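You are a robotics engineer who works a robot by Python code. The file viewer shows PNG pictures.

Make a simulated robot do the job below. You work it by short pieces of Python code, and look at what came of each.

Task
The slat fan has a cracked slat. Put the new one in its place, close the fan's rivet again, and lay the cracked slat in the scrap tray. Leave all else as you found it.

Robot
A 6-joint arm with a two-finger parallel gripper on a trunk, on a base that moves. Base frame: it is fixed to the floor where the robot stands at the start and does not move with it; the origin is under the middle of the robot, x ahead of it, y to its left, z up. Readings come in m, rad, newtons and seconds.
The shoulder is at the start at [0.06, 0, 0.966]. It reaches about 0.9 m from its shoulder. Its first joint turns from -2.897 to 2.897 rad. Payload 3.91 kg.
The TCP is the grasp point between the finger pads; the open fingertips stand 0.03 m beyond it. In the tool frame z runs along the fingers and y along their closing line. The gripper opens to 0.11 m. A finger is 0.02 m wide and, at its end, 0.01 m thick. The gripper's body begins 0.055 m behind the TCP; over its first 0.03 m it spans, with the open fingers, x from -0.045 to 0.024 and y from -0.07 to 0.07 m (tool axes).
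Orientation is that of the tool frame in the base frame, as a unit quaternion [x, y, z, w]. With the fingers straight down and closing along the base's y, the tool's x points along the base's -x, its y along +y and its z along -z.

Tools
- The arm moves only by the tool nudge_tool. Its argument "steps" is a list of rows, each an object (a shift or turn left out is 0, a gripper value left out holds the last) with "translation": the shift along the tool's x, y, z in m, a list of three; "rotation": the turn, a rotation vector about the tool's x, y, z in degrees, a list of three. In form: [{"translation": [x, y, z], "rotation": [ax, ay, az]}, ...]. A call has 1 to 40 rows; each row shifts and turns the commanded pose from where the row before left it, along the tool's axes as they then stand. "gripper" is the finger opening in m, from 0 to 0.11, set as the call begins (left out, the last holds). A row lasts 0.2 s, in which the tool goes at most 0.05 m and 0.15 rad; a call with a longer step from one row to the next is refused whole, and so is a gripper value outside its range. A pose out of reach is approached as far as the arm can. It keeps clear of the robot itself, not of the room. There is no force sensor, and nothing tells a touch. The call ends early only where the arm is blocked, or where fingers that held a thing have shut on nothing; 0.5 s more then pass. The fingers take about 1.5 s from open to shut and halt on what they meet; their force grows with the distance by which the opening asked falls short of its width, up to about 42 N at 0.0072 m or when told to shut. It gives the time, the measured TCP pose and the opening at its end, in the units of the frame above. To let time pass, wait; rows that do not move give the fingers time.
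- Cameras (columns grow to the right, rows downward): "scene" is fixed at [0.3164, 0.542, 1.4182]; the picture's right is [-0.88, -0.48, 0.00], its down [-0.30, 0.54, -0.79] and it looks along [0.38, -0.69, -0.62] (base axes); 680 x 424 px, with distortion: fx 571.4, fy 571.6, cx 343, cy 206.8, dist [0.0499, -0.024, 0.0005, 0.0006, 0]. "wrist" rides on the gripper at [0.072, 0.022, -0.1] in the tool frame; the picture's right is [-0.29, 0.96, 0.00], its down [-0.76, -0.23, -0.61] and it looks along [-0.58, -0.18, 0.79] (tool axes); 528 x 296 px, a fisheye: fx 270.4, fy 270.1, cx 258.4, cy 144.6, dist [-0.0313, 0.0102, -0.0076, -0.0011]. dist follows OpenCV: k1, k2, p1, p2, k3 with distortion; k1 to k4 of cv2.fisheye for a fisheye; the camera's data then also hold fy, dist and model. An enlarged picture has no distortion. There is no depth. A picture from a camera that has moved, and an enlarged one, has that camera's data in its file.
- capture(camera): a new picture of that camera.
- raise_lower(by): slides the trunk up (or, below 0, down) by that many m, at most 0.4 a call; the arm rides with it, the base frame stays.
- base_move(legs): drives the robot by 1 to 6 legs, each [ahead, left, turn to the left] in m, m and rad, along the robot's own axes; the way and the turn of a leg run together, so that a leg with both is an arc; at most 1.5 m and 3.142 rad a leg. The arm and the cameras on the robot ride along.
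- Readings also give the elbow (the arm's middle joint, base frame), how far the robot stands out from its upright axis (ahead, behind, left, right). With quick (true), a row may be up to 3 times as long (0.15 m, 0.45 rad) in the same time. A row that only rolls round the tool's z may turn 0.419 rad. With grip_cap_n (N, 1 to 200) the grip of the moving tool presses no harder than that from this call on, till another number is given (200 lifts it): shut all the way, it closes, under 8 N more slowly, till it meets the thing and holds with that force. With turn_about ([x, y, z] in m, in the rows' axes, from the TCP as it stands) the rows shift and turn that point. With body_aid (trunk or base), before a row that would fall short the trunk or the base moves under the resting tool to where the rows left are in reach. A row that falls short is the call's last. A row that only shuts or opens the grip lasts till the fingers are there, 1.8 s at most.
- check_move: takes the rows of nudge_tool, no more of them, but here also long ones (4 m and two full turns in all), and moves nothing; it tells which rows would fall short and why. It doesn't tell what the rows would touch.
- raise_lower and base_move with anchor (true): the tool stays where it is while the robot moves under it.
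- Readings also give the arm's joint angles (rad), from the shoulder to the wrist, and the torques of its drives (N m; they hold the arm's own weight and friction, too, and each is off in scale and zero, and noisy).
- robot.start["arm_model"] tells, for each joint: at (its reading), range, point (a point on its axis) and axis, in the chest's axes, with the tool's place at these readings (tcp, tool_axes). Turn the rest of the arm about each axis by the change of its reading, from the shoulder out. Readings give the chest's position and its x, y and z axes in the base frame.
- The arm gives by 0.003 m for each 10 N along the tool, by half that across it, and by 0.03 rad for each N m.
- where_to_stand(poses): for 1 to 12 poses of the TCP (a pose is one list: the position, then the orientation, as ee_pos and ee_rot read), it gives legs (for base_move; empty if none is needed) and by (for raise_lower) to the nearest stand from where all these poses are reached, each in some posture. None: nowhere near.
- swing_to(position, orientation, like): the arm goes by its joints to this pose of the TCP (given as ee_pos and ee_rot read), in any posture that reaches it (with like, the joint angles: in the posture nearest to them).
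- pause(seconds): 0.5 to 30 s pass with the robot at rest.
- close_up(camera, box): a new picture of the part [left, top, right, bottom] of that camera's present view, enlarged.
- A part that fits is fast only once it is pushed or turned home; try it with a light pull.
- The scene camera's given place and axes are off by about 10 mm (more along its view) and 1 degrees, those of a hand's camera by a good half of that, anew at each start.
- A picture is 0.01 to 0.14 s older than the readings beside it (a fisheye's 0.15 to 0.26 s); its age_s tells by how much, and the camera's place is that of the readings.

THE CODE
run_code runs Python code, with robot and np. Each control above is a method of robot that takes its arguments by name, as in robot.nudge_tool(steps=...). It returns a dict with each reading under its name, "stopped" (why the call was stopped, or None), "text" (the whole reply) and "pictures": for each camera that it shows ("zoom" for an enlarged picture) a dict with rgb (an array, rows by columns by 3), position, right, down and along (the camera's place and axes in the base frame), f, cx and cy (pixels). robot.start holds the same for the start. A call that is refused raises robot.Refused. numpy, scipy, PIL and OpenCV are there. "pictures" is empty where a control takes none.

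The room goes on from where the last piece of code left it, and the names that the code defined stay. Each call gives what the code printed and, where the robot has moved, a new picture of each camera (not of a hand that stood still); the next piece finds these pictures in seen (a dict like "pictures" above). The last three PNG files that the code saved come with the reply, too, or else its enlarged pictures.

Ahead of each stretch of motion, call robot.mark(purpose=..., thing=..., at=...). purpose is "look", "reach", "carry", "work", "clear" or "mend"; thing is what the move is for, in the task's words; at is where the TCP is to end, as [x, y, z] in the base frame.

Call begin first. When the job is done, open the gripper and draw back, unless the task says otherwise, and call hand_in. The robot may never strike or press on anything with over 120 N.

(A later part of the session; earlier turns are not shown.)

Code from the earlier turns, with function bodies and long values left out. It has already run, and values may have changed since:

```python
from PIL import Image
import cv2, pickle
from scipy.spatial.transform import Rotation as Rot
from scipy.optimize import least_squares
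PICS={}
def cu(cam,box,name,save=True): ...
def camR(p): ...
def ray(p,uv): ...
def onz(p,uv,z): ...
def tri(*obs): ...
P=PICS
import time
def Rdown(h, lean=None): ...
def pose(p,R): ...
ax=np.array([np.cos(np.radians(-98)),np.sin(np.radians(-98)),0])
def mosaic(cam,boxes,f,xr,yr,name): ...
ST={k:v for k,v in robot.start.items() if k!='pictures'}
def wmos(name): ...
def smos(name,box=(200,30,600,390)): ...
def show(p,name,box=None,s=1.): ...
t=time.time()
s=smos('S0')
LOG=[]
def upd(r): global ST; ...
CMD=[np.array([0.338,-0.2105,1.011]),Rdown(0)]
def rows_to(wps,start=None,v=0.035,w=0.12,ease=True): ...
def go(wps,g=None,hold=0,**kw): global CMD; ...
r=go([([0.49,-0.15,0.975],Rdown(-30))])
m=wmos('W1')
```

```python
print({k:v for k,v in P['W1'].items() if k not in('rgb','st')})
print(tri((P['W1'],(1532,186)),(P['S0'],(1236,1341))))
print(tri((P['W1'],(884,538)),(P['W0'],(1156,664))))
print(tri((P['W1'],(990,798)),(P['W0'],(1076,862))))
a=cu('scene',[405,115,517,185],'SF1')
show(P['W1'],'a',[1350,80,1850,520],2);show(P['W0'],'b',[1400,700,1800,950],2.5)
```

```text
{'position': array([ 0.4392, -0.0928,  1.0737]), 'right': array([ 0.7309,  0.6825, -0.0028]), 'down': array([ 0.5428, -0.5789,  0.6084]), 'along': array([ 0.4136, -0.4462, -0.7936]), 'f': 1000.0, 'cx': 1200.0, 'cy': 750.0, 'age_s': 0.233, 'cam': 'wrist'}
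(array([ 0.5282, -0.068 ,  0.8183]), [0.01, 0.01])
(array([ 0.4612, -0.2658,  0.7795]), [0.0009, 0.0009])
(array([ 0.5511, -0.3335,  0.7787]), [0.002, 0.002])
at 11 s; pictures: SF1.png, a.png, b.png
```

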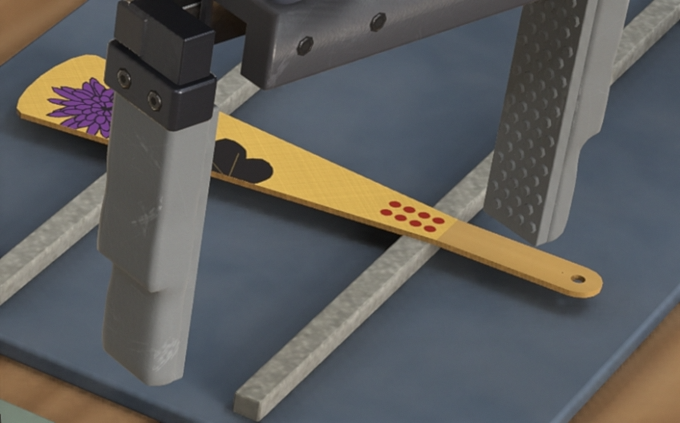

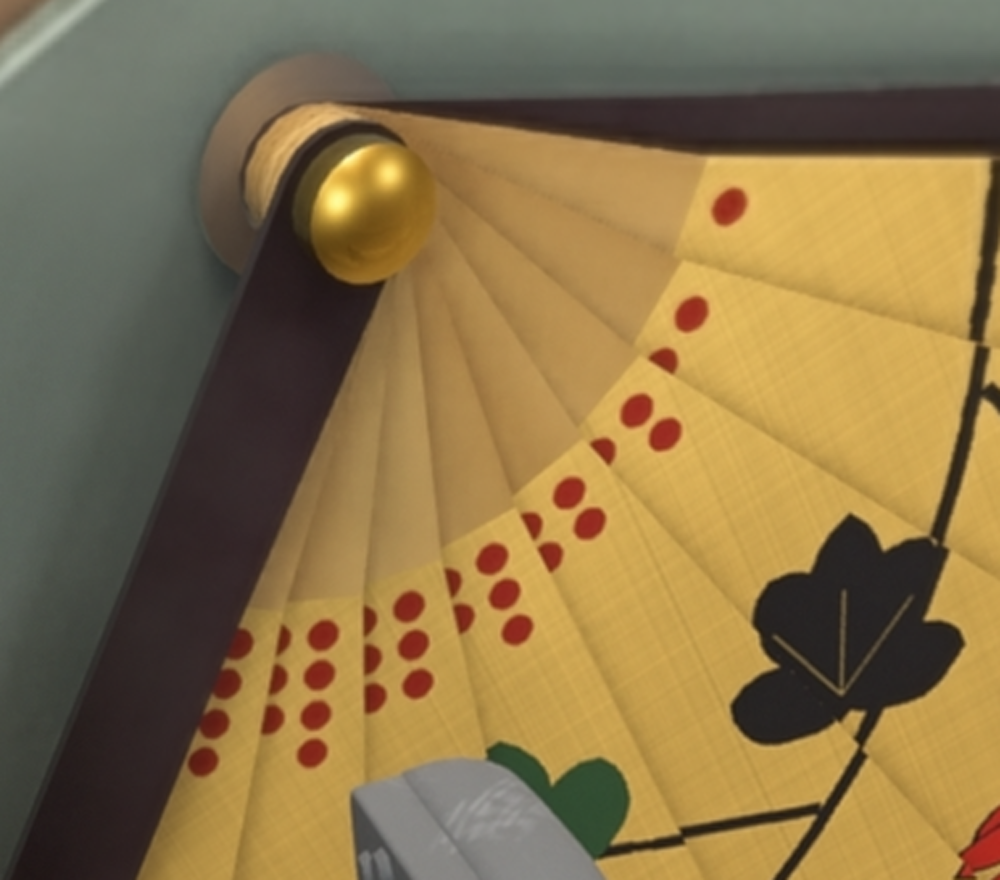

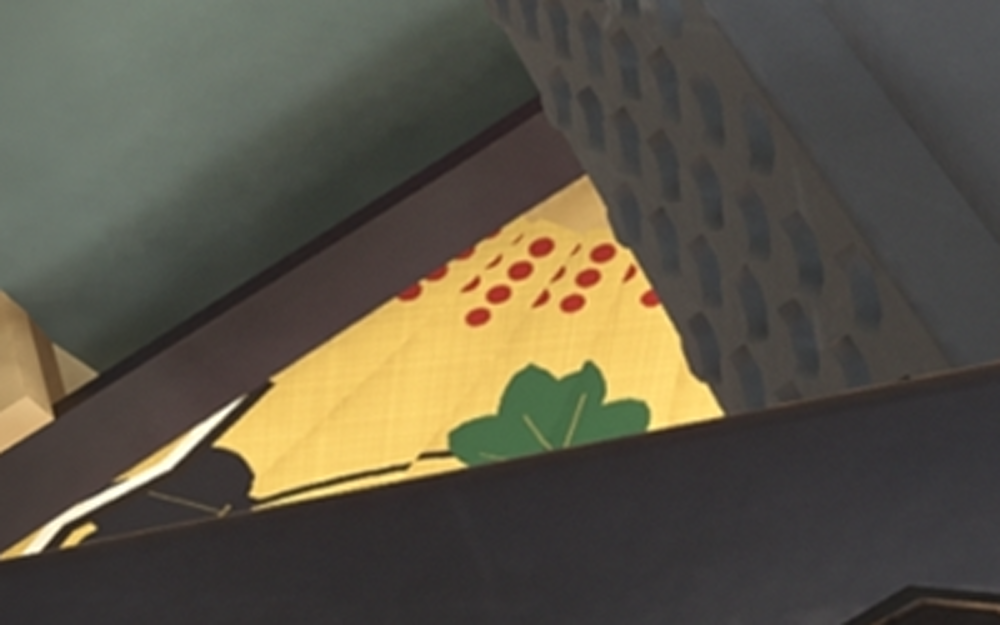

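```python
def wmos(name):
    boxes=[[x,y,x+128,y+128] for x in (0,100,200,300,400) for y in (0,100)]+[[170,0,350,20]]
    return mosaic('wrist',boxes,1000.,(-1.2,1.2),(-0.75,0.35),name)
r=go([([0.512,-0.095,0.925],Rdown(-61))],g=0.07)
m=wmos('W2');show(m,'a',s=0.5)
a=cu('scene',[380,155,492,225],'SF2')
```

```text
t 12.8 pos [0.5119, -0.0928, 0.9259] rot [0.509, 0.861, 0.0, 0.0] grip 0.07 stopped None
 q [-0.703, 0.724, 0.0, 1.145, 0.002, 1.274, 1.77] tau [-0.1, -19.13, -0.24, -5.58, -0.13, 0.09, 0.0] chest [0.0461, -0.4357, 0.966]
 err mm [-0.1  2.2  0.9] deg [ 0.      0.     -0.1809]
at 13 s; pictures: scene, wrist, a.png, SF2.png
```

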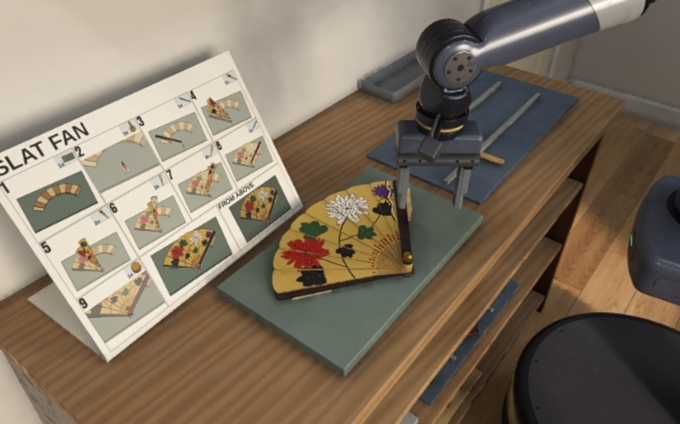

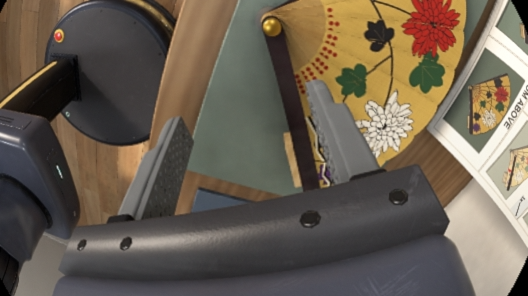

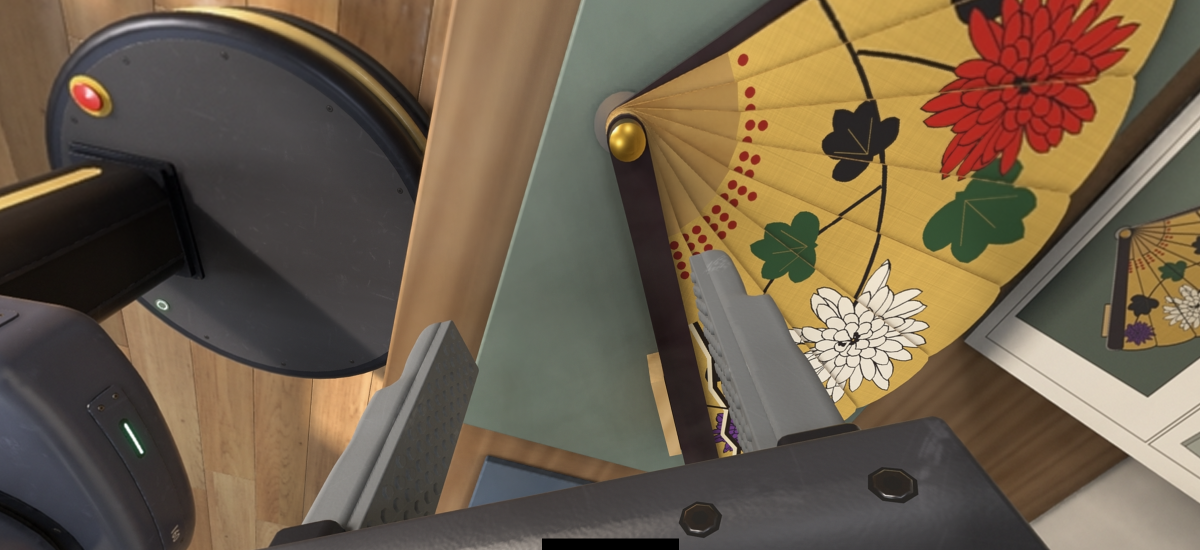

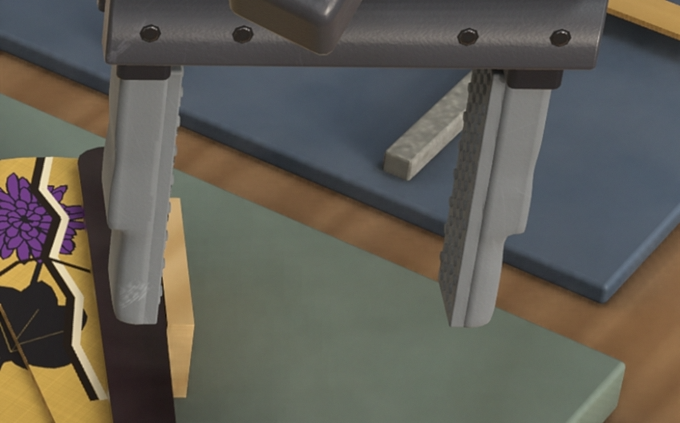

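```python
for n in ('W0','W1','W2'):
    p=P[n];R=Rot.from_quat(p['st']['ee_rot'])
    print(n,R.inv().apply(p['position']-np.array(p['st']['ee_pos'])),(R.inv().as_matrix()@camR(p)).T.ravel())
def grid(p,box,s,step=20):
    im=p['rgb'] if isinstance(p,dict) else p
    M=np.array([[s,0,-box[0]*s],[0,s,-box[1]*s]],float)
    o=cv2.warpAffine(im,M,(int((box[2]-box[0])*s),int((box[3]-box[1])*s)),flags=cv2.INTER_CUBIC)
    return o
ims=[grid(P['W1'],[720,650,880,810],3),grid(P['W1'],[1490,440,1650,600],3),grid(P['W2'],[830,620,990,780],3),grid(P['W2'],[1340,480,1500,640],3)]
show(np.vstack([np.hstack(ims[:2]),np.hstack(ims[2:])]),'a')
ims=[grid(P['SF1'],[90,290,210,410],4),grid(P['SF1'],[470,150,590,270],4),grid(P['SF2'],[80,230,200,350],4),grid(P['SF2'],[410,230,530,350],4)]
show(np.vstack([np.hstack(ims[:2]),np.hstack(ims[2:])]),'b')
```

```text
W0 [ 0.071   0.0219 -0.0972] [-0.2892  0.9573  0.0004 -0.7602 -0.2295 -0.6079 -0.5817 -0.1761  0.794 ]
W1 [ 0.0707  0.0223 -0.0996] [-0.2914  0.9566  0.0011 -0.7599 -0.2309 -0.6076 -0.5809 -0.1779  0.7942]
W2 [ 0.0707  0.022  -0.0987] [-0.2888  0.9575  0.0016 -0.7608 -0.2285 -0.6076 -0.5814 -0.1766  0.7943]
at 13 s; pictures: a.png, b.png
```

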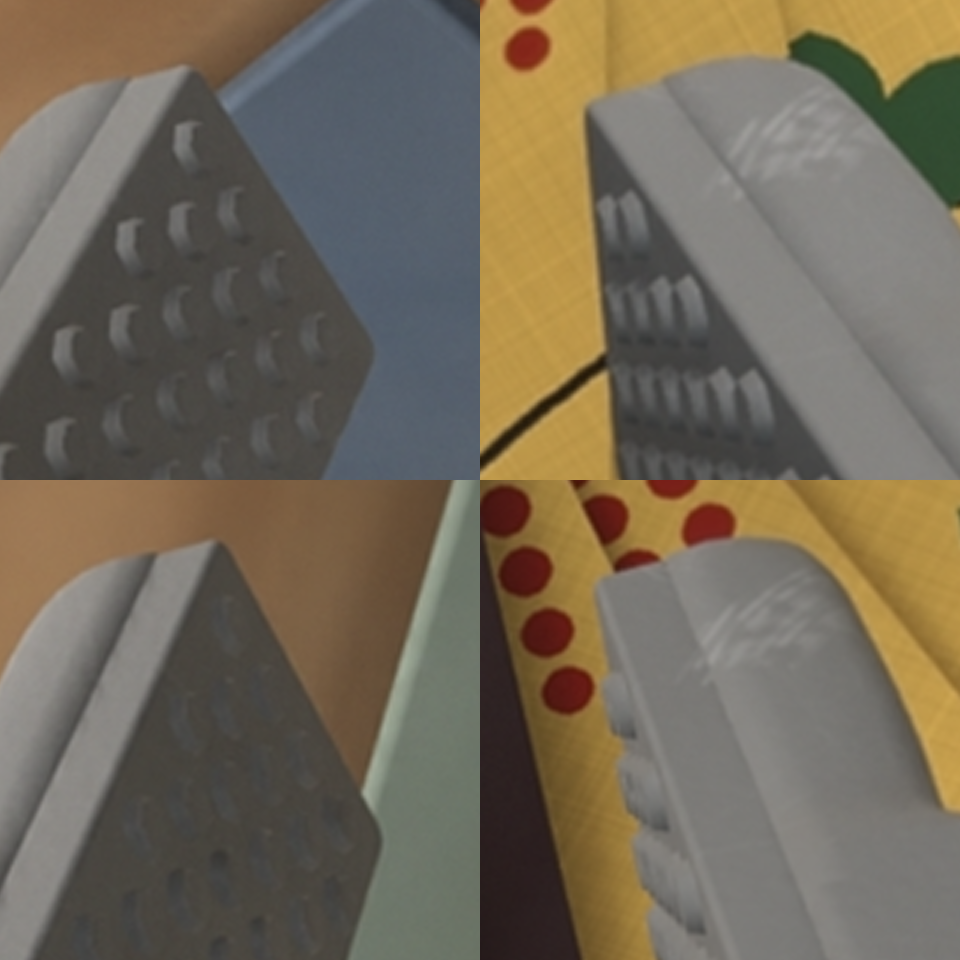

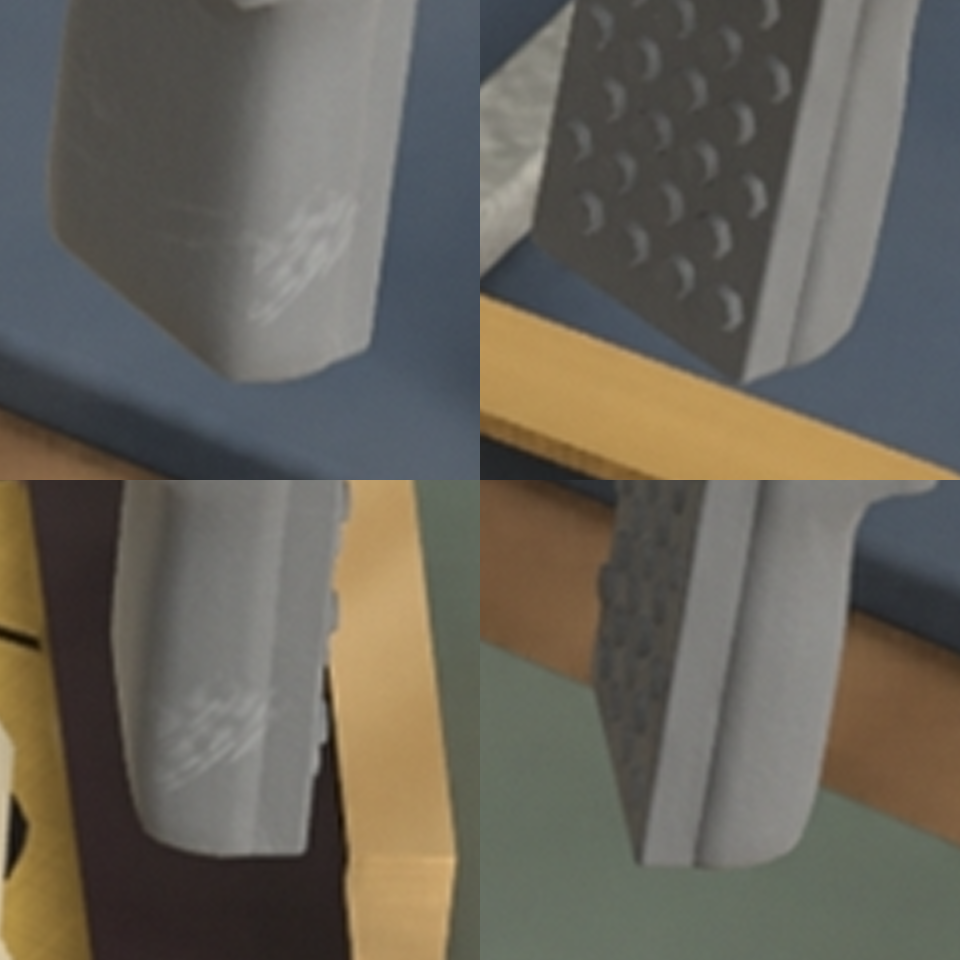

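```python
def orth(M):
    u,s,vt=np.linalg.svd(M);return u@vt
M0R=orth(np.array([[-0.2892,0.9573,0.0004],[-0.7602,-0.2295,-0.6079],[-0.5817,-0.1761,0.794]]).T);M0t=np.array([0.0715,0.022,-0.0995])
S0R=orth(camR(P['S0']));S0t=np.array(P['S0']['position'])
CAL={'m':np.zeros(6),'s':np.zeros(6),'fg':np.array([0.01,0.0005,0.03]),'off':np.zeros(3)}
POSE={}  # name -> (t,R) of tool, from readings
DP={}
def toolread(p):
    R=orth(camR(p))@M0R.T
    t=0.5*(np.array(p['position'])-R@M0t)+0.5*np.array(p['st']['ee_pos'])
    return t,R
def rv(v): return Rot.from_rotvec(v).as_matrix()
def tool(n,dp=None):
    if n not in POSE: POSE[n]=toolread(P[n])
    t,R=POSE[n];d=DP.get(n,np.zeros(6)) if dp is None else dp
    return t+d[:3],rv(d[3:])@R
def mount(m=None):
    m=CAL['m'] if m is None else m
    return M0t+m[:3],rv(m[3:])@M0R
def campose(n):
    if P[n]['cam']=='scene': s=CAL['s'];return S0t+s[:3],rv(s[3:])@S0R
    t,R=tool(n);mt,mR=mount();return t+R@mt,R@mR
def pj(p,t,R,X):
    c=(np.atleast_2d(X)-t)@R
    return np.stack([p['f']*c[:,0]/c[:,2]+p['cx'],p['f']*c[:,1]/c[:,2]+p['cy']],1)
def proj(n,X): return pj(P[n],*campose(n),X)
def cray(n,uv):
    p=P[n];t,R=campose(n);d=R@np.array([(uv[0]-p['cx'])/p['f'],(uv[1]-p['cy'])/p['f'],1]);return t,d/np.linalg.norm(d)
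def cz(n,uv,z):
    o,d=cray(n,uv);return o+d*(z-o[2])/d[2]
def ctri(*obs):
    A=np.zeros((3,3));b=np.zeros(3);rs=[cray(n,uv) for n,uv in obs]
    for o,d in rs:
        M=np.eye(3)-np.outer(d,d);A+=M;b+=M@o
    x=np.linalg.solve(A,b);return x,[round(float(np.linalg.norm(np.cross(x-o,d)))*1000,2) for o,d in rs]
# finger obs: picture, pose name, width, sx, sy, uv
FO=[('W1','W1',.11,1,-1,(783,671)),('W1','W1',.11,-1,-1,(846.3,767.7)),('W1','W1',.11,1,1,(1525.3,474.7)),
    ('W2','W2',.07,1,-1,(903.3,639.7)),('W2','W2',.07,-1,-1,(958.3,740)),('W2','W2',.07,1,1,(1378.3,513.3)),
    ('SF1','W1',.11,1,1,(182.5,375.8)),('SF1','W1',.11,1,-1,(535.5,246.3)),('SF1','W1',.11,-1,-1,(483,210)),
    ('SF2','W2',.07,1,1,(156.3,323.8)),('SF2','W2',.07,1,-1,(450.8,326.3))]
TR0=[{'W1':(884,538),'W0':(1156,664),'S0':(1680,1099)},{'W1':(1532,186),'S0':(1236,1341),'W2':(1254,286)},
     {'W1':(1715,183),'W2':(1485,120),'S0':(1034,1440)},{'W1':(1506,456),'W0':(1591,827),'S0':(1131,1262)},{'W1':(1303,938),'S0':(1020,814)}]
def BA(tracks,verbose=True,sig=1.0):
    names=sorted({n for t in tracks for n in t if P[n]['cam']=='wrist'}|{f[1] for f in FO})
    X0=np.array([ctri(*t.items())[0] for t in tracks])
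    views=sorted({n for t in tracks for n in t})
    ob={n:(np.array([i for i,t in enumerate(tracks) if n in t]),np.array([t[n] for t in tracks if n in t],float)) for n in views}
    nc=15+6*len(names)
    def setp(x):
        CAL['m']=x[:6].copy();CAL['s']=x[6:12].copy();CAL['fg']=x[12:15].copy()
        for i,n in enumerate(names):DP[n]=x[15+6*i:21+6*i].copy()
    def pts():
        A=np.zeros((len(tracks),3,3));b=np.zeros((len(tracks),3))
        for n,(ix,uv) in ob.items():
            p=P[n];t,R=campose(n);d=np.c_[(uv[:,0]-p['cx'])/p['f'],(uv[:,1]-p['cy'])/p['f'],np.ones(len(uv))]@R.T;d/=np.linalg.norm(d,axis=1)[:,None]
            w=(p['f']/np.linalg.norm(X0[ix]-t,axis=1)/4000)**2
            M=(np.eye(3)-d[:,:,None]*d[:,None,:])*w[:,None,None];A[ix]+=M;b[ix]+=M@t
        return np.linalg.solve(A,b[...,None])[...,0]
    def rob(e): return np.sign(e)*np.sqrt(2*(np.sqrt(1+e*e)-1))
    def fres():
        o=[];fg=CAL['fg']
        for pic,pn,w,sx,sy,uv in FO:
            t,R=tool(pn);o.append(proj(pic,t+R@np.array([sx*fg[0],sy*(w/2+fg[1]),fg[2]]))[0]-uv)
        return np.array(o)
    def res(x):
        setp(x);X=pts();o=[rob((proj(n,X[ix])-uv).ravel()/sig) for n,(ix,uv) in ob.items()]
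        o+=[fres().ravel()/1.0,x[:3]/0.005,x[3:6]/0.01,x[6:9]/0.015,x[9:12]/0.02,(x[12:15]-[0.01,0.0005,0.03])/[0.0005,0.0007,0.0002]]
        for n in names:o+=[DP[n][:3]/0.0006,DP[n][3:]/0.0012]
        return np.concatenate(o)
    x0=np.concatenate([CAL['m'],CAL['s'],CAL['fg']]+[DP.get(n,np.zeros(6)) for n in names])
    s=least_squares(res,x0,x_scale=1e-3);setp(s.x);X=pts()
    err=np.zeros(len(tracks))
    for n,(ix,uv) in ob.items(): err[ix]=np.maximum(err[ix],np.linalg.norm(proj(n,X[ix])-uv,axis=1))
    if verbose:
        sd=np.sqrt(np.diag(np.linalg.inv(s.jac.T@s.jac)))
        print('mount',CAL['m']*1000,'sd',sd[:6]*1000);print('scene',CAL['s']*1000,'fg',CAL['fg'])
        for n in names:print(n,DP[n]*1000,len(ob[n][0]) if n in ob else 0)
        print('finger res',np.round(fres().ravel(),1));print('track err med',np.median(err),'max',err.max(),len(err))
    return X,err
X,e=BA(TR0,sig=4);print(X,e)
def rect(n,z,xr,yr,res=0.00025):
    # top view: right = -y, down = -x
    xs=np.arange(xr[1],xr[0],-res);ys=np.arange(yr[1],yr[0],-res)
    Y,Xg=np.meshgrid(ys,xs);uv=proj(n,np.c_[Xg.ravel(),Y.ravel(),np.full(Y.size,z)]).astype(np.float32)
    return cv2.remap(P[n]['rgb'],uv[:,0].reshape(Y.shape),uv[:,1].reshape(Y.shape),cv2.INTER_CUBIC)
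show(np.vstack([rect(n,0.80,(0.5,0.78),(-0.3,0.12),0.0006) for n in ('S0','W1','W2')]),'a')
```

```text
mount [  0.3118   5.8833   0.7073  -4.2146   0.9606 -11.1327] sd [0.7946 0.8091 0.7984 4.6863 5.5376 2.6048]
scene [-9.0125 14.8049 -3.2672 -4.7889 11.8762  1.189 ] fg [0.0098 0.0008 0.03  ]
W0 [ 0.0057 -0.0892 -0.0355 -0.1566  0.0623  0.0243] 2
W1 [ 0.272   0.2392  0.4873  0.5583 -0.057  -0.0218] 5
W2 [-0.2623 -0.1728 -0.4479 -0.218  -0.0898 -0.1278] 2
finger res [ 0.8  0.2 -0.4 -0.   0.3 -0.4 -0.1 -0.2 -0.1  0.2 -0.5  0.2 -0.2  0.7  0.7  0.  -0.2 -0.3  0.1 -0.3 -0.4 -0.2]
track err med 4.774255478363312 max 20.98218101132863 5
[[ 0.4641 -0.2581  0.7783]
 [ 0.5229 -0.0601  0.8131]
 [ 0.563  -0.0253  0.788 ]
 [ 0.5762 -0.1024  0.7913]
 [ 0.7009 -0.2929  0.7801]] [ 5.2973  4.7743  3.8603 20.9822  3.3782]
at 13 s; pictures: a.png
```

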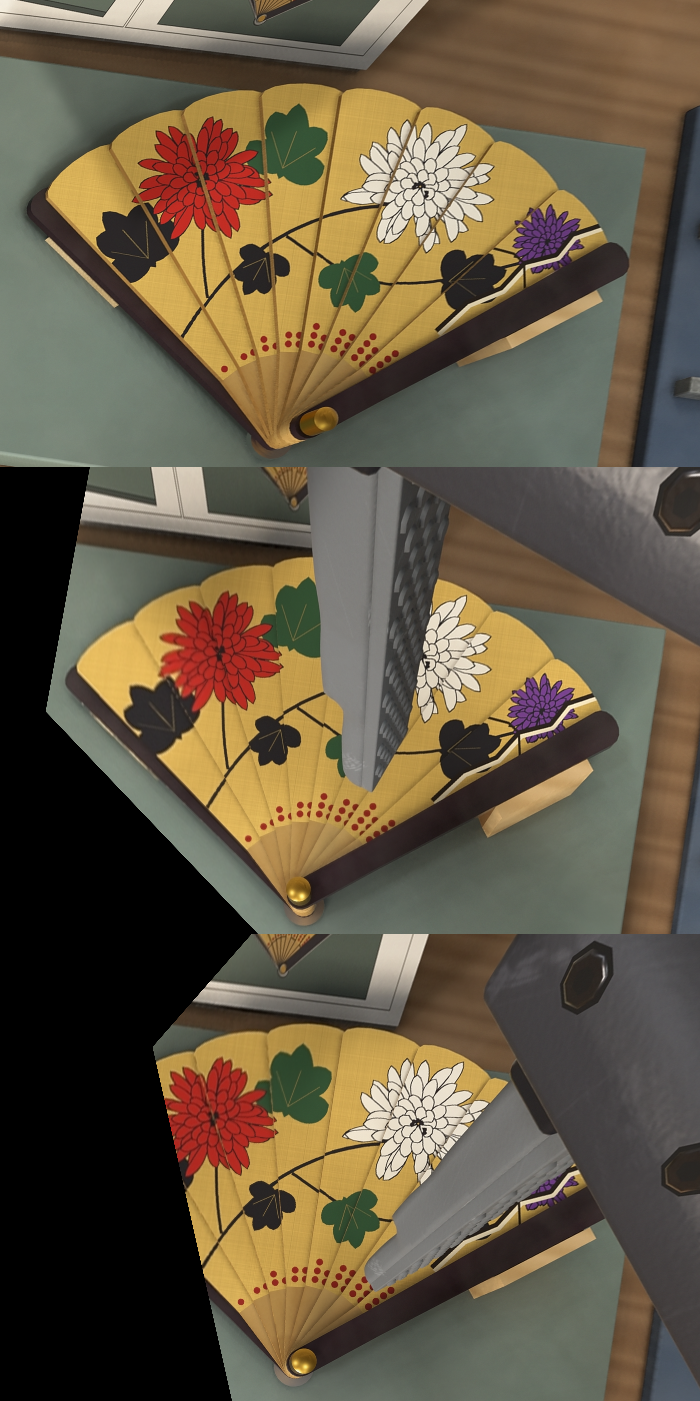

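```python
def patch(n,X,half,res=0.0002):
    a=np.arange(-half,half+1)*res;Y,Xg=np.meshgrid(a,a)
    uv=proj(n,np.c_[Xg.ravel()+X[0],Y.ravel()+X[1],np.full(Y.size,X[2])]).astype(np.float32)
    if 'gray' not in P[n]:P[n]['gray']=cv2.GaussianBlur(cv2.cvtColor(P[n]['rgb'],cv2.COLOR_RGB2GRAY).astype(np.float32),(0,0),0.8)
    return cv2.remap(P[n]['gray'],uv[:,0].reshape(Y.shape),uv[:,1].reshape(Y.shape),cv2.INTER_LINEAR)
def match1(a,b,X,half=18,srch=8,res=0.0002):
    T=patch(a,X,half,res);I=patch(b,X,half+srch,res)
    if T.std()<3 or I.min()<=0.5:return None,0
    c=cv2.matchTemplate(I,T,cv2.TM_CCOEFF_NORMED);i,j=np.unravel_index(c.argmax(),c.shape)
    if not(0<i<2*srch and 0<j<2*srch):return None,0
    g=np.array([c[i+1,j]-c[i-1,j],c[i,j+1]-c[i,j-1]])/2
    hxy=(c[i+1,j+1]+c[i-1,j-1]-c[i+1,j-1]-c[i-1,j+1])/4
    H=np.array([[c[i+1,j]+c[i-1,j]-2*c[i,j],hxy],[hxy,c[i,j+1]+c[i,j-1]-2*c[i,j]]])
    ev=np.linalg.eigvalsh(H)
    if ev[1]>=0 or ev[1]/ev[0]<0.2:return None,0
    d=np.array([i,j])-srch-np.linalg.solve(H,g)
    return proj(b,X+np.array([d[0]*res,d[1]*res,0]))[0],c[i,j]
def newtracks(a,b,nmax=250):
    patch(a,np.array([0.6,0,0.8]),1);hsv=cv2.cvtColor(P[a]['rgb'],cv2.COLOR_RGB2HSV)
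    pts=cv2.goodFeaturesToTrack(P[a]['gray'],900,0.02,14,blockSize=7).reshape(-1,2);out=[]
    for uv in pts:
        q=cz(a,uv,0.79)
        if not(0.5<q[0]<0.76 and -0.55<q[1]<0.12):continue
        best=(0,None)
        for z in np.arange(0.772,0.81,0.001):
            X=cz(a,uv,z);m,c=match1(a,b,X,srch=5)
            if c>best[0]:best=(c,m)
        if best[0]>0.92:out.append({a:tuple(uv),b:tuple(best[1])})
        if len(out)>=nmax:break
    return out
def extend(tracks,views,srch=8,th=0.9):
    for t in tracks:
        a=next(iter(t));X=ctri(*t.items())[0];X=cz(a,t[a],X[2])
        for n in views:
            if n==a:continue
            m,c=match1(a,n,X,srch=srch)
            if c>th:t[n]=tuple(m)
X,e=BA([TR0[i] for i in(0,1,2,4)],False,4)
t=time.time();TR=newtracks('W1','S0')+newtracks('W2','S0',120);print(len(TR),time.time()-t)
extend(TR,['W0','W1','W2','S0'])
X,e=BA(TR);TR=[t for t,k in zip(TR,e) if k<3]
extend(TR,['W0','W1','W2','S0'],5)
X,e=BA(TR)
```

```text
265 10.169920682907104
mount [  0.5059   5.2414   0.5612  -8.3324  -0.2191 -12.879 ] sd [0.4184 0.3881 0.63   2.0781 2.5101 1.626 ]
scene [-7.9716 15.1686  0.7096 -1.9276 16.1144  1.6384] fg [0.0098 0.0008 0.03  ]
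W0 [ 0.1226 -0.1621  0.1567 -0.0645 -0.2757 -0.1171] 22
W1 [0.2799 0.624  0.6344 0.5685 0.5005 0.5551] 219
W2 [-0.3888 -0.4859 -0.7943 -0.1731 -0.5219 -0.6335] 216
finger res [ 0.1  0.2 -1.2 -0.  -0.2 -0.8 -0.4 -0.4 -0.6  0.  -0.6 -0.2 -1.2  0.8 -0.9  0.1 -1.6 -0.5  0.3 -1.4 -1.1 -0.6]
track err med 0.1570792465818281 max 2.3345291252554534 265
mount [  0.4359   5.241    0.6972  -8.1782  -0.251  -12.8331] sd [0.4111 0.3822 0.6151 2.0531 2.4413 1.6192]
scene [-7.596  14.2987 -0.1189 -2.0164 16.0972  1.504 ] fg [0.0098 0.0007 0.03  ]
W0 [ 0.0547 -0.143   0.3057 -0.1563 -0.3683  0.0345] 24
W1 [0.3378 0.6459 0.5162 0.6923 0.5069 0.5416] 222
W2 [-0.3795 -0.5255 -0.8238 -0.1491 -0.5176 -0.7361] 216
finger res [ 0.   0.1 -1.2 -0.  -0.1 -0.8 -0.4 -0.4 -0.5 -0.  -0.7 -0.2 -1.3  0.8 -0.9  0.1 -1.6 -0.5  0.3 -1.4 -1.1 -0.6]
track err med 0.1574006721426793 max 2.3011903826792013 265
at 13 s; pictures: none, as the robot has not moved
```

```python
piv=np.array([0.523,-0.060])
ang=np.degrees(np.arctan2(X[:,1]-piv[1],X[:,0]-piv[0]));rad=np.linalg.norm(X[:,:2]-piv,axis=1)
for lo in range(-60,50,4):
    k=(ang>=lo)&(ang<lo+4)&(e<0.4)
    if k.any():print(lo,[(int(r*1000),round(z*1000,1)) for r,z in sorted(zip(rad[k].tolist(),X[k,2].tolist()))][::max(1,k.sum()//6)])
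a=cu('wrist',[228,0,316,70],'W2cap');a['st']=P['W2']['st'];POSE['W2cap']=POSE['W2'];DP['W2cap']=DP['W2']
b=cu('scene',[380,240,436,275],'Scap')
```

```text
-60 [(193, 803.7)]
-56 [(54, 801.9), (161, 803.0), (162, 803.0), (162, 803.0), (169, 803.1), (176, 803.2), (187, 803.4), (194, 803.4), (201, 803.5)]
-52 [(60, 801.8), (111, 802.4), (158, 803.0), (164, 803.0), (172, 803.2), (180, 803.2), (193, 803.4)]
-48 [(187, 801.2), (194, 803.4), (204, 803.1)]
-44 [(55, 800.4), (121, 800.4), (141, 800.6), (162, 800.9)]
-40 [(52, 799.8), (57, 799.8), (67, 799.9), (142, 800.7), (155, 800.8), (176, 801.1)]
-36 [(51, 799.7), (52, 799.7), (57, 799.7), (129, 800.5), (153, 800.8), (170, 800.8), (178, 801.1), (191, 801.3), (192, 799.1), (192, 799.1)]
-32 [(98, 798.2), (149, 798.6), (158, 798.8), (167, 798.9), (173, 798.9), (193, 799.2)]
-28 [(53, 797.7), (89, 798.1), (129, 798.5), (150, 798.6), (161, 798.8), (172, 798.9), (189, 799.1)]
-24 [(52, 797.7), (58, 797.7), (63, 797.8), (122, 798.4), (145, 798.6), (155, 798.7), (165, 798.8), (187, 799.1)]
-20 [(112, 797.7), (146, 796.4), (163, 796.4), (175, 796.7)]
-16 [(52, 795.7), (53, 795.6), (57, 795.7), (63, 795.7), (102, 796.0), (105, 796.0), (151, 796.4), (158, 796.5), (169, 796.5), (176, 796.6)]
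-12 [(52, 795.6), (52, 795.6), (57, 795.7), (58, 795.7), (63, 795.7), (64, 795.7), (88, 795.9), (101, 796.0), (101, 796.0), (143, 796.3)]
-8 [(165, 794.3), (205, 796.5)]
0 [(52, 793.7), (52, 793.7), (57, 793.7), (58, 793.7), (94, 793.9), (118, 794.0), (153, 794.2), (155, 794.2), (192, 794.4)]
4 [(111, 791.9), (111, 791.8), (143, 794.2), (150, 794.2), (159, 792.1), (177, 792.2), (205, 794.4)]
8 [(85, 791.8), (85, 791.8), (113, 791.9), (144, 792.1), (164, 792.1), (173, 792.2), (181, 792.2), (185, 792.2)]
12 [(52, 791.7), (88, 791.8), (115, 791.9), (128, 791.9), (141, 792.0), (169, 792.1), (193, 792.2)]
16 [(53, 791.6), (58, 791.7), (87, 791.9), (95, 791.9), (122, 791.9), (139, 792.0), (154, 792.0), (176, 792.2)]
20 [(135, 789.9), (135, 789.9), (146, 789.9), (147, 789.9), (199, 790.0), (200, 790.1)]
24 [(52, 789.7), (192, 790.0)]
28 [(53, 789.7), (53, 789.7), (96, 789.8), (96, 789.8), (146, 789.9), (187, 790.0)]
32 [(164, 787.6), (169, 787.7)]
36 [(52, 787.7), (129, 787.7), (129, 787.7), (173, 787.7)]
40 [(51, 787.7), (53, 787.6), (54, 787.6), (165, 787.6), (165, 787.6)]
at 13 s; pictures: W2cap.png, Scap.png
```

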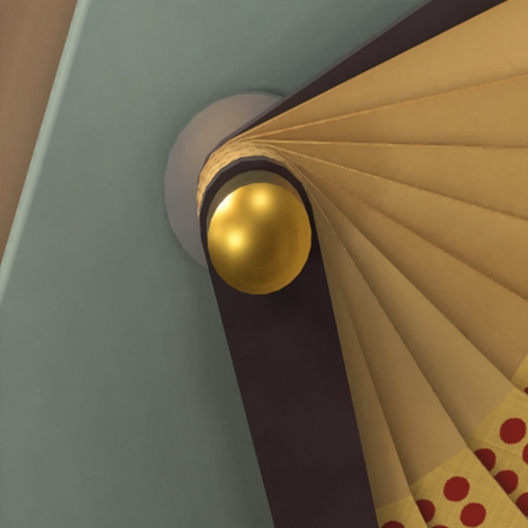

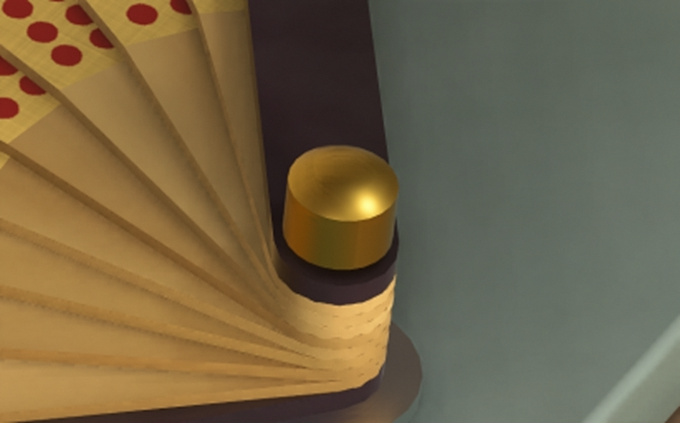

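```python
zc=X[:,2]-(X[:,0]-piv[0])*0.006+(X[:,1]-piv[1])*0.0095
kk=np.round((zc-0.7876)/0.00196).astype(int)
for k in range(8):
    s=(kk==k)&(e<0.4)&(abs(zc-0.7876-k*0.00196)<0.0003)
    A=np.c_[X[s,:2]-piv,np.ones(s.sum())];c=np.linalg.lstsq(A,X[s,2],rcond=None)[0]
    print(k+1,s.sum(),c,np.std(A@c-X[s,2])*1000)
for t,x,k in zip(TR,X,e):
    if x[1]<-0.3:print(list(t),x,k)
for nm,uv in dict(a=(1680,1099),b=(1020,814),c=(860,2022),d=(106,1524)).items():print(nm,cz('S0',uv,0.779))
```

```text
1 8 [-0.001   0.0022  0.7876] 0.030804458170553096
2 13 [0.002  0.0014 0.7896] 0.008195283101787685
3 54 [0.004  0.0002 0.7915] 0.03337589388580617
4 21 [ 0.0057 -0.0019  0.7934] 0.0358521577725721
5 19 [ 0.0065 -0.0049  0.7953] 0.013039704170672541
6 69 [ 0.0088 -0.0055  0.7971] 0.025756918496195803
7 23 [ 0.0076 -0.008   0.7991] 0.029335220365621997
8 25 [ 0.0047 -0.0109  0.8012] 0.06968178167508282
['W1', 'S0'] [ 0.5397 -0.4223  0.7986] 0.2988497594042464
['W1', 'S0'] [ 0.5475 -0.4228  0.7986] 0.07088560919772395
['W1', 'S0'] [ 0.5325 -0.4193  0.799 ] 0.8223144746171426
a [ 0.4625 -0.2573  0.779 ]
b [ 0.7008 -0.2928  0.779 ]
c [0.5193 0.1494 0.779 ]
d [0.76  0.112 0.779]
at 13 s; pictures: none, as the robot has not moved
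```

```python
print(ctri(('W2cap',(260,238)),('Scap',(343,183))))
def circ(c,r,n=40):
    a=np.linspace(0,2*np.pi,n,endpoint=False);return np.c_[c[0]+r*np.cos(a),c[1]+r*np.sin(a),np.full(n,c[2])]
def fitcirc(obs,x0):
    def f(x):return np.array([np.linalg.norm(cz(n,uv,x[2])[:2]-x[:2])-x[3] for n,uvs in obs.items() for uv in uvs])*1000
    s=least_squares(f,x0,x_scale=1e-3);return s.x,np.round(s.fun,2)
def over(n,curves,box=None,s=2):
    h,w=P[n]['rgb'].shape[:2];box=box or [0,0,w,h];im=grid(P[n],box,s).copy()
    cols=[(0,255,0),(0,255,255),(255,0,255),(255,255,255),(255,0,0),(0,0,255)]
    for i,c in enumerate(curves):
        for u in (proj(n,c)-box[:2])*s:
            if abs(u).max()<1e4:cv2.circle(im,(int(round(u[0]*8)),int(round(u[1]*8))),8,cols[i%6],-1,cv2.LINE_AA,3)
    return im
ct,f=fitcirc({'W2cap':[(208,238),(311,238),(260,182),(260,294)],'Scap':[(286.5,183),(399,183),(343,145),(343,221)]},[0.523,-0.06,0.813,0.007]);print(ct,f)
cb,f=fitcirc({'W2cap':[(257,170),(226,180),(290,183)],'Scap':[(283,228),(395,232),(340,269.5)]},[0.523,-0.06,0.806,0.007]);print(cb,f)
cs=[circ(ct[:3],ct[3]),circ([ct[0],ct[1],0.8052],ct[3]),circ([ct[0],ct[1],0.8052],0.008),circ([ct[0],ct[1],0.8012],0.008)]
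show(np.hstack([over('W2cap',cs,[180,130,340,310],4),over('Scap',cs,[260,135,420,315],4)]),'a')
```

```text
(array([ 0.5228, -0.0593,  0.8147]), [0.13, 0.13])
[ 0.5228 -0.0595  0.8146  0.0071] [-0.14 -0.01 -0.   -0.02  0.03  0.17 -0.02  0.  ]
[ 0.5226 -0.0597  0.8062  0.0072] [-0.05 -0.03  0.11 -0.07  0.02  0.02]
at 13 s; pictures: a.png
```

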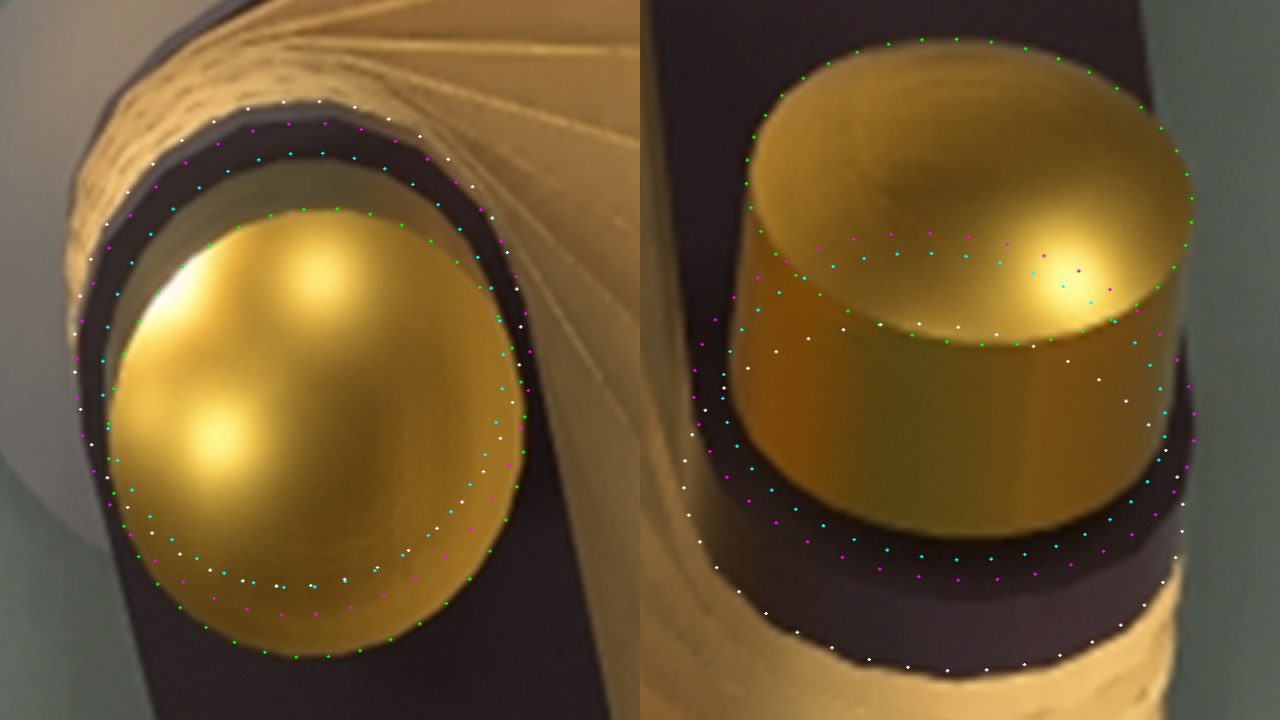

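```python
PIV=np.array([0.5227,-0.0596])
for n in('W1','W2'):print(n,(tool(n)[0]-P[n]['st']['cmd'][0])*1000,(Rot.from_matrix(tool(n)[1])*P[n]['st']['cmd'][1].inv()).as_rotvec()*1000)
def rect2(n,o,h,sl=0.,ar=(-0.015,0.225),br=(-0.04,0.04),res=0.0002,ticks=True):
    # view along heading h from origin o (3d): right = along, up = left
    u=np.array([np.cos(np.radians(h)),np.sin(np.radians(h)),sl]);v=np.array([-u[1],u[0],0])
    a=np.arange(ar[0],ar[1],res);b=np.arange(br[1],br[0],-res);A,B=np.meshgrid(a,b)
    uv=proj(n,np.array(o)+A.reshape(-1,1)*u+B.reshape(-1,1)*v).astype(np.float32)
    im=cv2.remap(P[n]['rgb'],uv[:,0].reshape(A.shape),uv[:,1].reshape(A.shape),cv2.INTER_CUBIC)
    if ticks:
        for aa in np.arange(-0.3,0.3,0.01):
            for bb in np.arange(-0.1,0.1,0.01):
                cv2.circle(im,(int(round((aa-ar[0])/res)),int(round((br[1]-bb)/res))),1,(0,255,255) if abs(bb)>1e-6 and abs(aa)>1e-6 else (0,255,0),-1)
    return im
show(np.vstack([rect2(n,[*PIV,0.8043],-62.5,0.013) for n in('S0','W1','W2')]),'b')
OFF=np.array([-0.0003,0.002,0.0])
r=go([(np.array([*PIV,0.856])-OFF,Rdown(-62.5),0.025)],g=0.028,hold=1)
m=wmos('W3');show(m,'a',s=0.5)
a=cu('scene',[360,205,472,275],'SF3')
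```

```text
W1 [-0.1363  2.82   -0.256 ] [-1.4781  1.7593 -2.0867]
W2 [-0.3276  1.3585 -0.3369] [-0.0447  0.6994 -3.4302]
t 14.0 pos [0.5232, -0.0601, 0.8569] rot [0.519, 0.855, -0.002, 0.001] grip 0.0279 stopped None
 q [-0.735, 0.887, 0.0, 1.079, -0.002, 1.178, 1.827] tau [0.27, -22.45, -0.09, -5.04, 0.04, -0.12, -0.03] chest [0.0461, -0.4356, 0.966]
 err mm [0.2 1.5 0.9] deg [-0.2553  0.0209 -0.017 ]
at 14 s; pictures: scene, wrist, b.png, a.png, SF3.png
```

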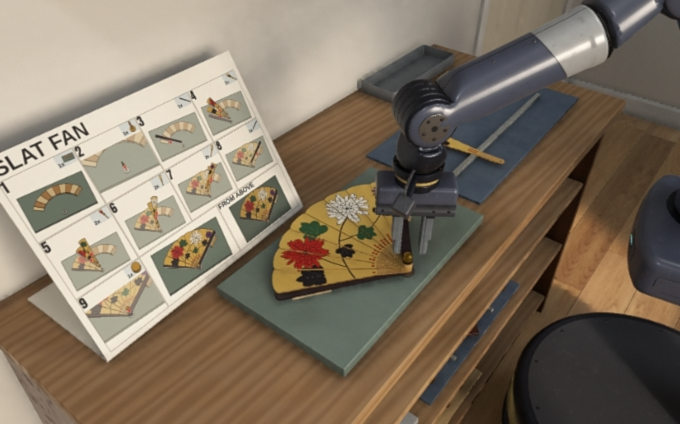

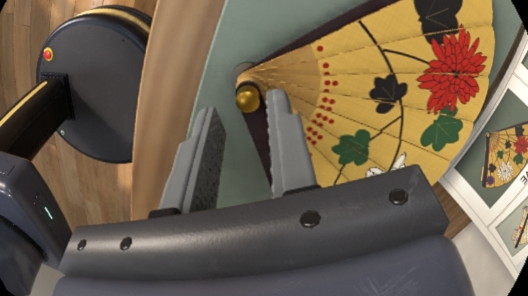

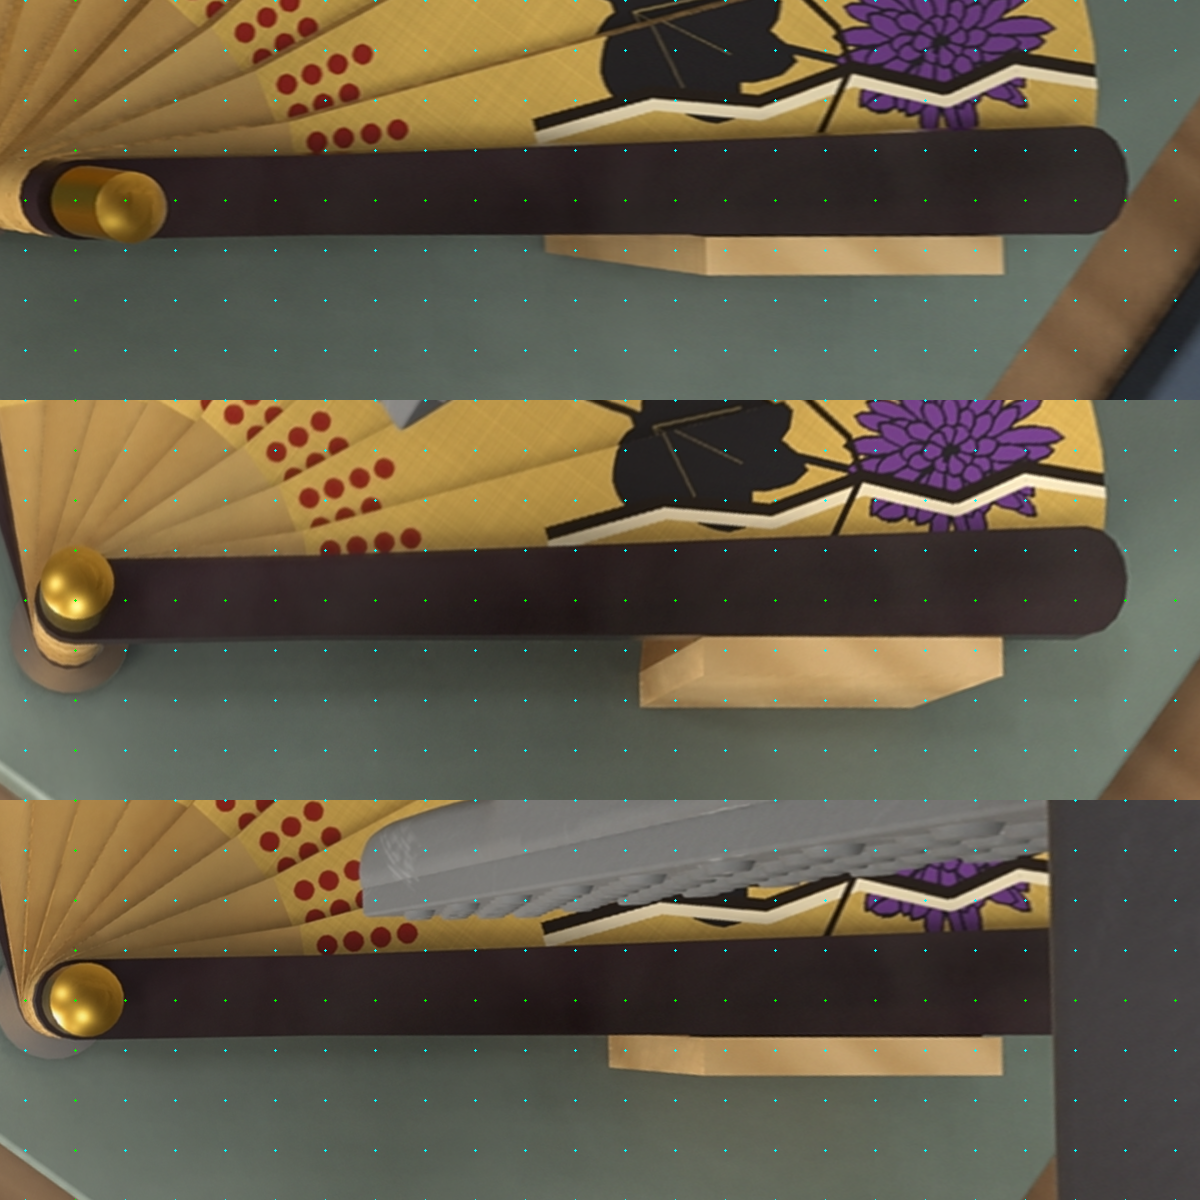

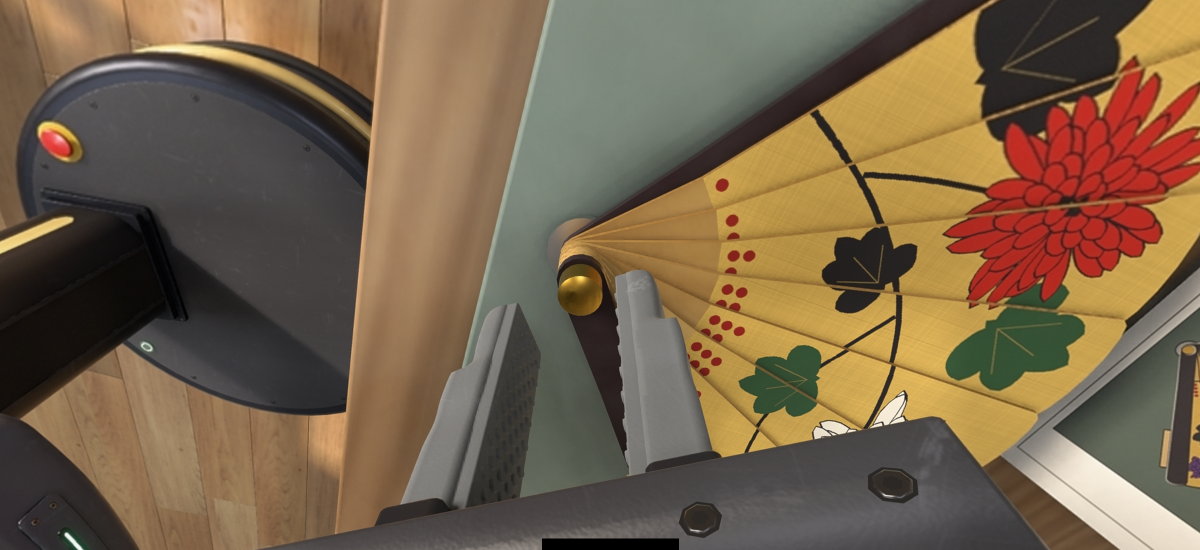

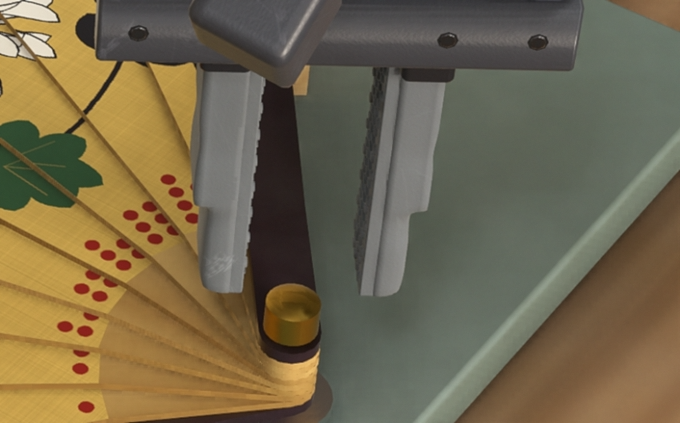

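```python
GH=-61.37
extend(TR,['W3'],10,0.92);X,e=BA(TR)
def fing(pn,w):
    t,R=tool(pn);fg=CAL['fg'];return np.array([t+R@np.array([sx*fg[0],sy*(w/2+fg[1]),fg[2]]) for sx in(1,-1) for sy in(1,-1)])
print(proj('W3',fing('W3',0.0279)),proj('SF3',fing('W3',0.0279)))
show(over('W3',[fing('W3',0.0279)],[990,510,1290,750],4),'a');show(over('SF3',[fing('W3',0.0279)],[200,220,400,350],6),'b')
```

```text
mount [  0.6708   5.2649   0.8671  -8.0834  -2.2608 -12.6346] sd [0.3821 0.3478 0.5341 1.8326 2.1106 1.5402]
scene [-8.425  14.5132 -1.2299 -2.9521 14.0159  1.6711] fg [0.0098 0.0007 0.03  ]
W0 [ 0.0402 -0.1643  0.2625 -0.2258 -0.3032  0.0558] 24
W1 [0.5355 0.7351 0.6203 0.6973 0.1831 0.8109] 222
W2 [-0.102  -0.5044 -0.6902  0.4346 -1.4846 -0.4631] 216
W3 [-0.4593 -0.0893 -0.1928 -0.4485  1.0894 -0.6665] 125
finger res [-0.   0.2 -1.1 -0.1 -0.1 -0.9 -0.4 -0.4 -0.5 -0.1 -0.8 -0.2 -1.3  0.8 -0.9  0.1 -1.6 -0.4  0.2 -1.4 -1.1 -0.6]
track err med 0.1713451058198049 max 2.298650442781367 265
[[1229.533   552.448 ]
 [1034.9201  604.2071]
 [1262.8622  665.0004]
 [1081.4173  709.5748]] [[245.5996 292.7969]
 [363.0999 295.6029]
 [241.4081 240.0989]
 [356.8683 242.8351]]
at 14 s; pictures: a.png, b.png
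```

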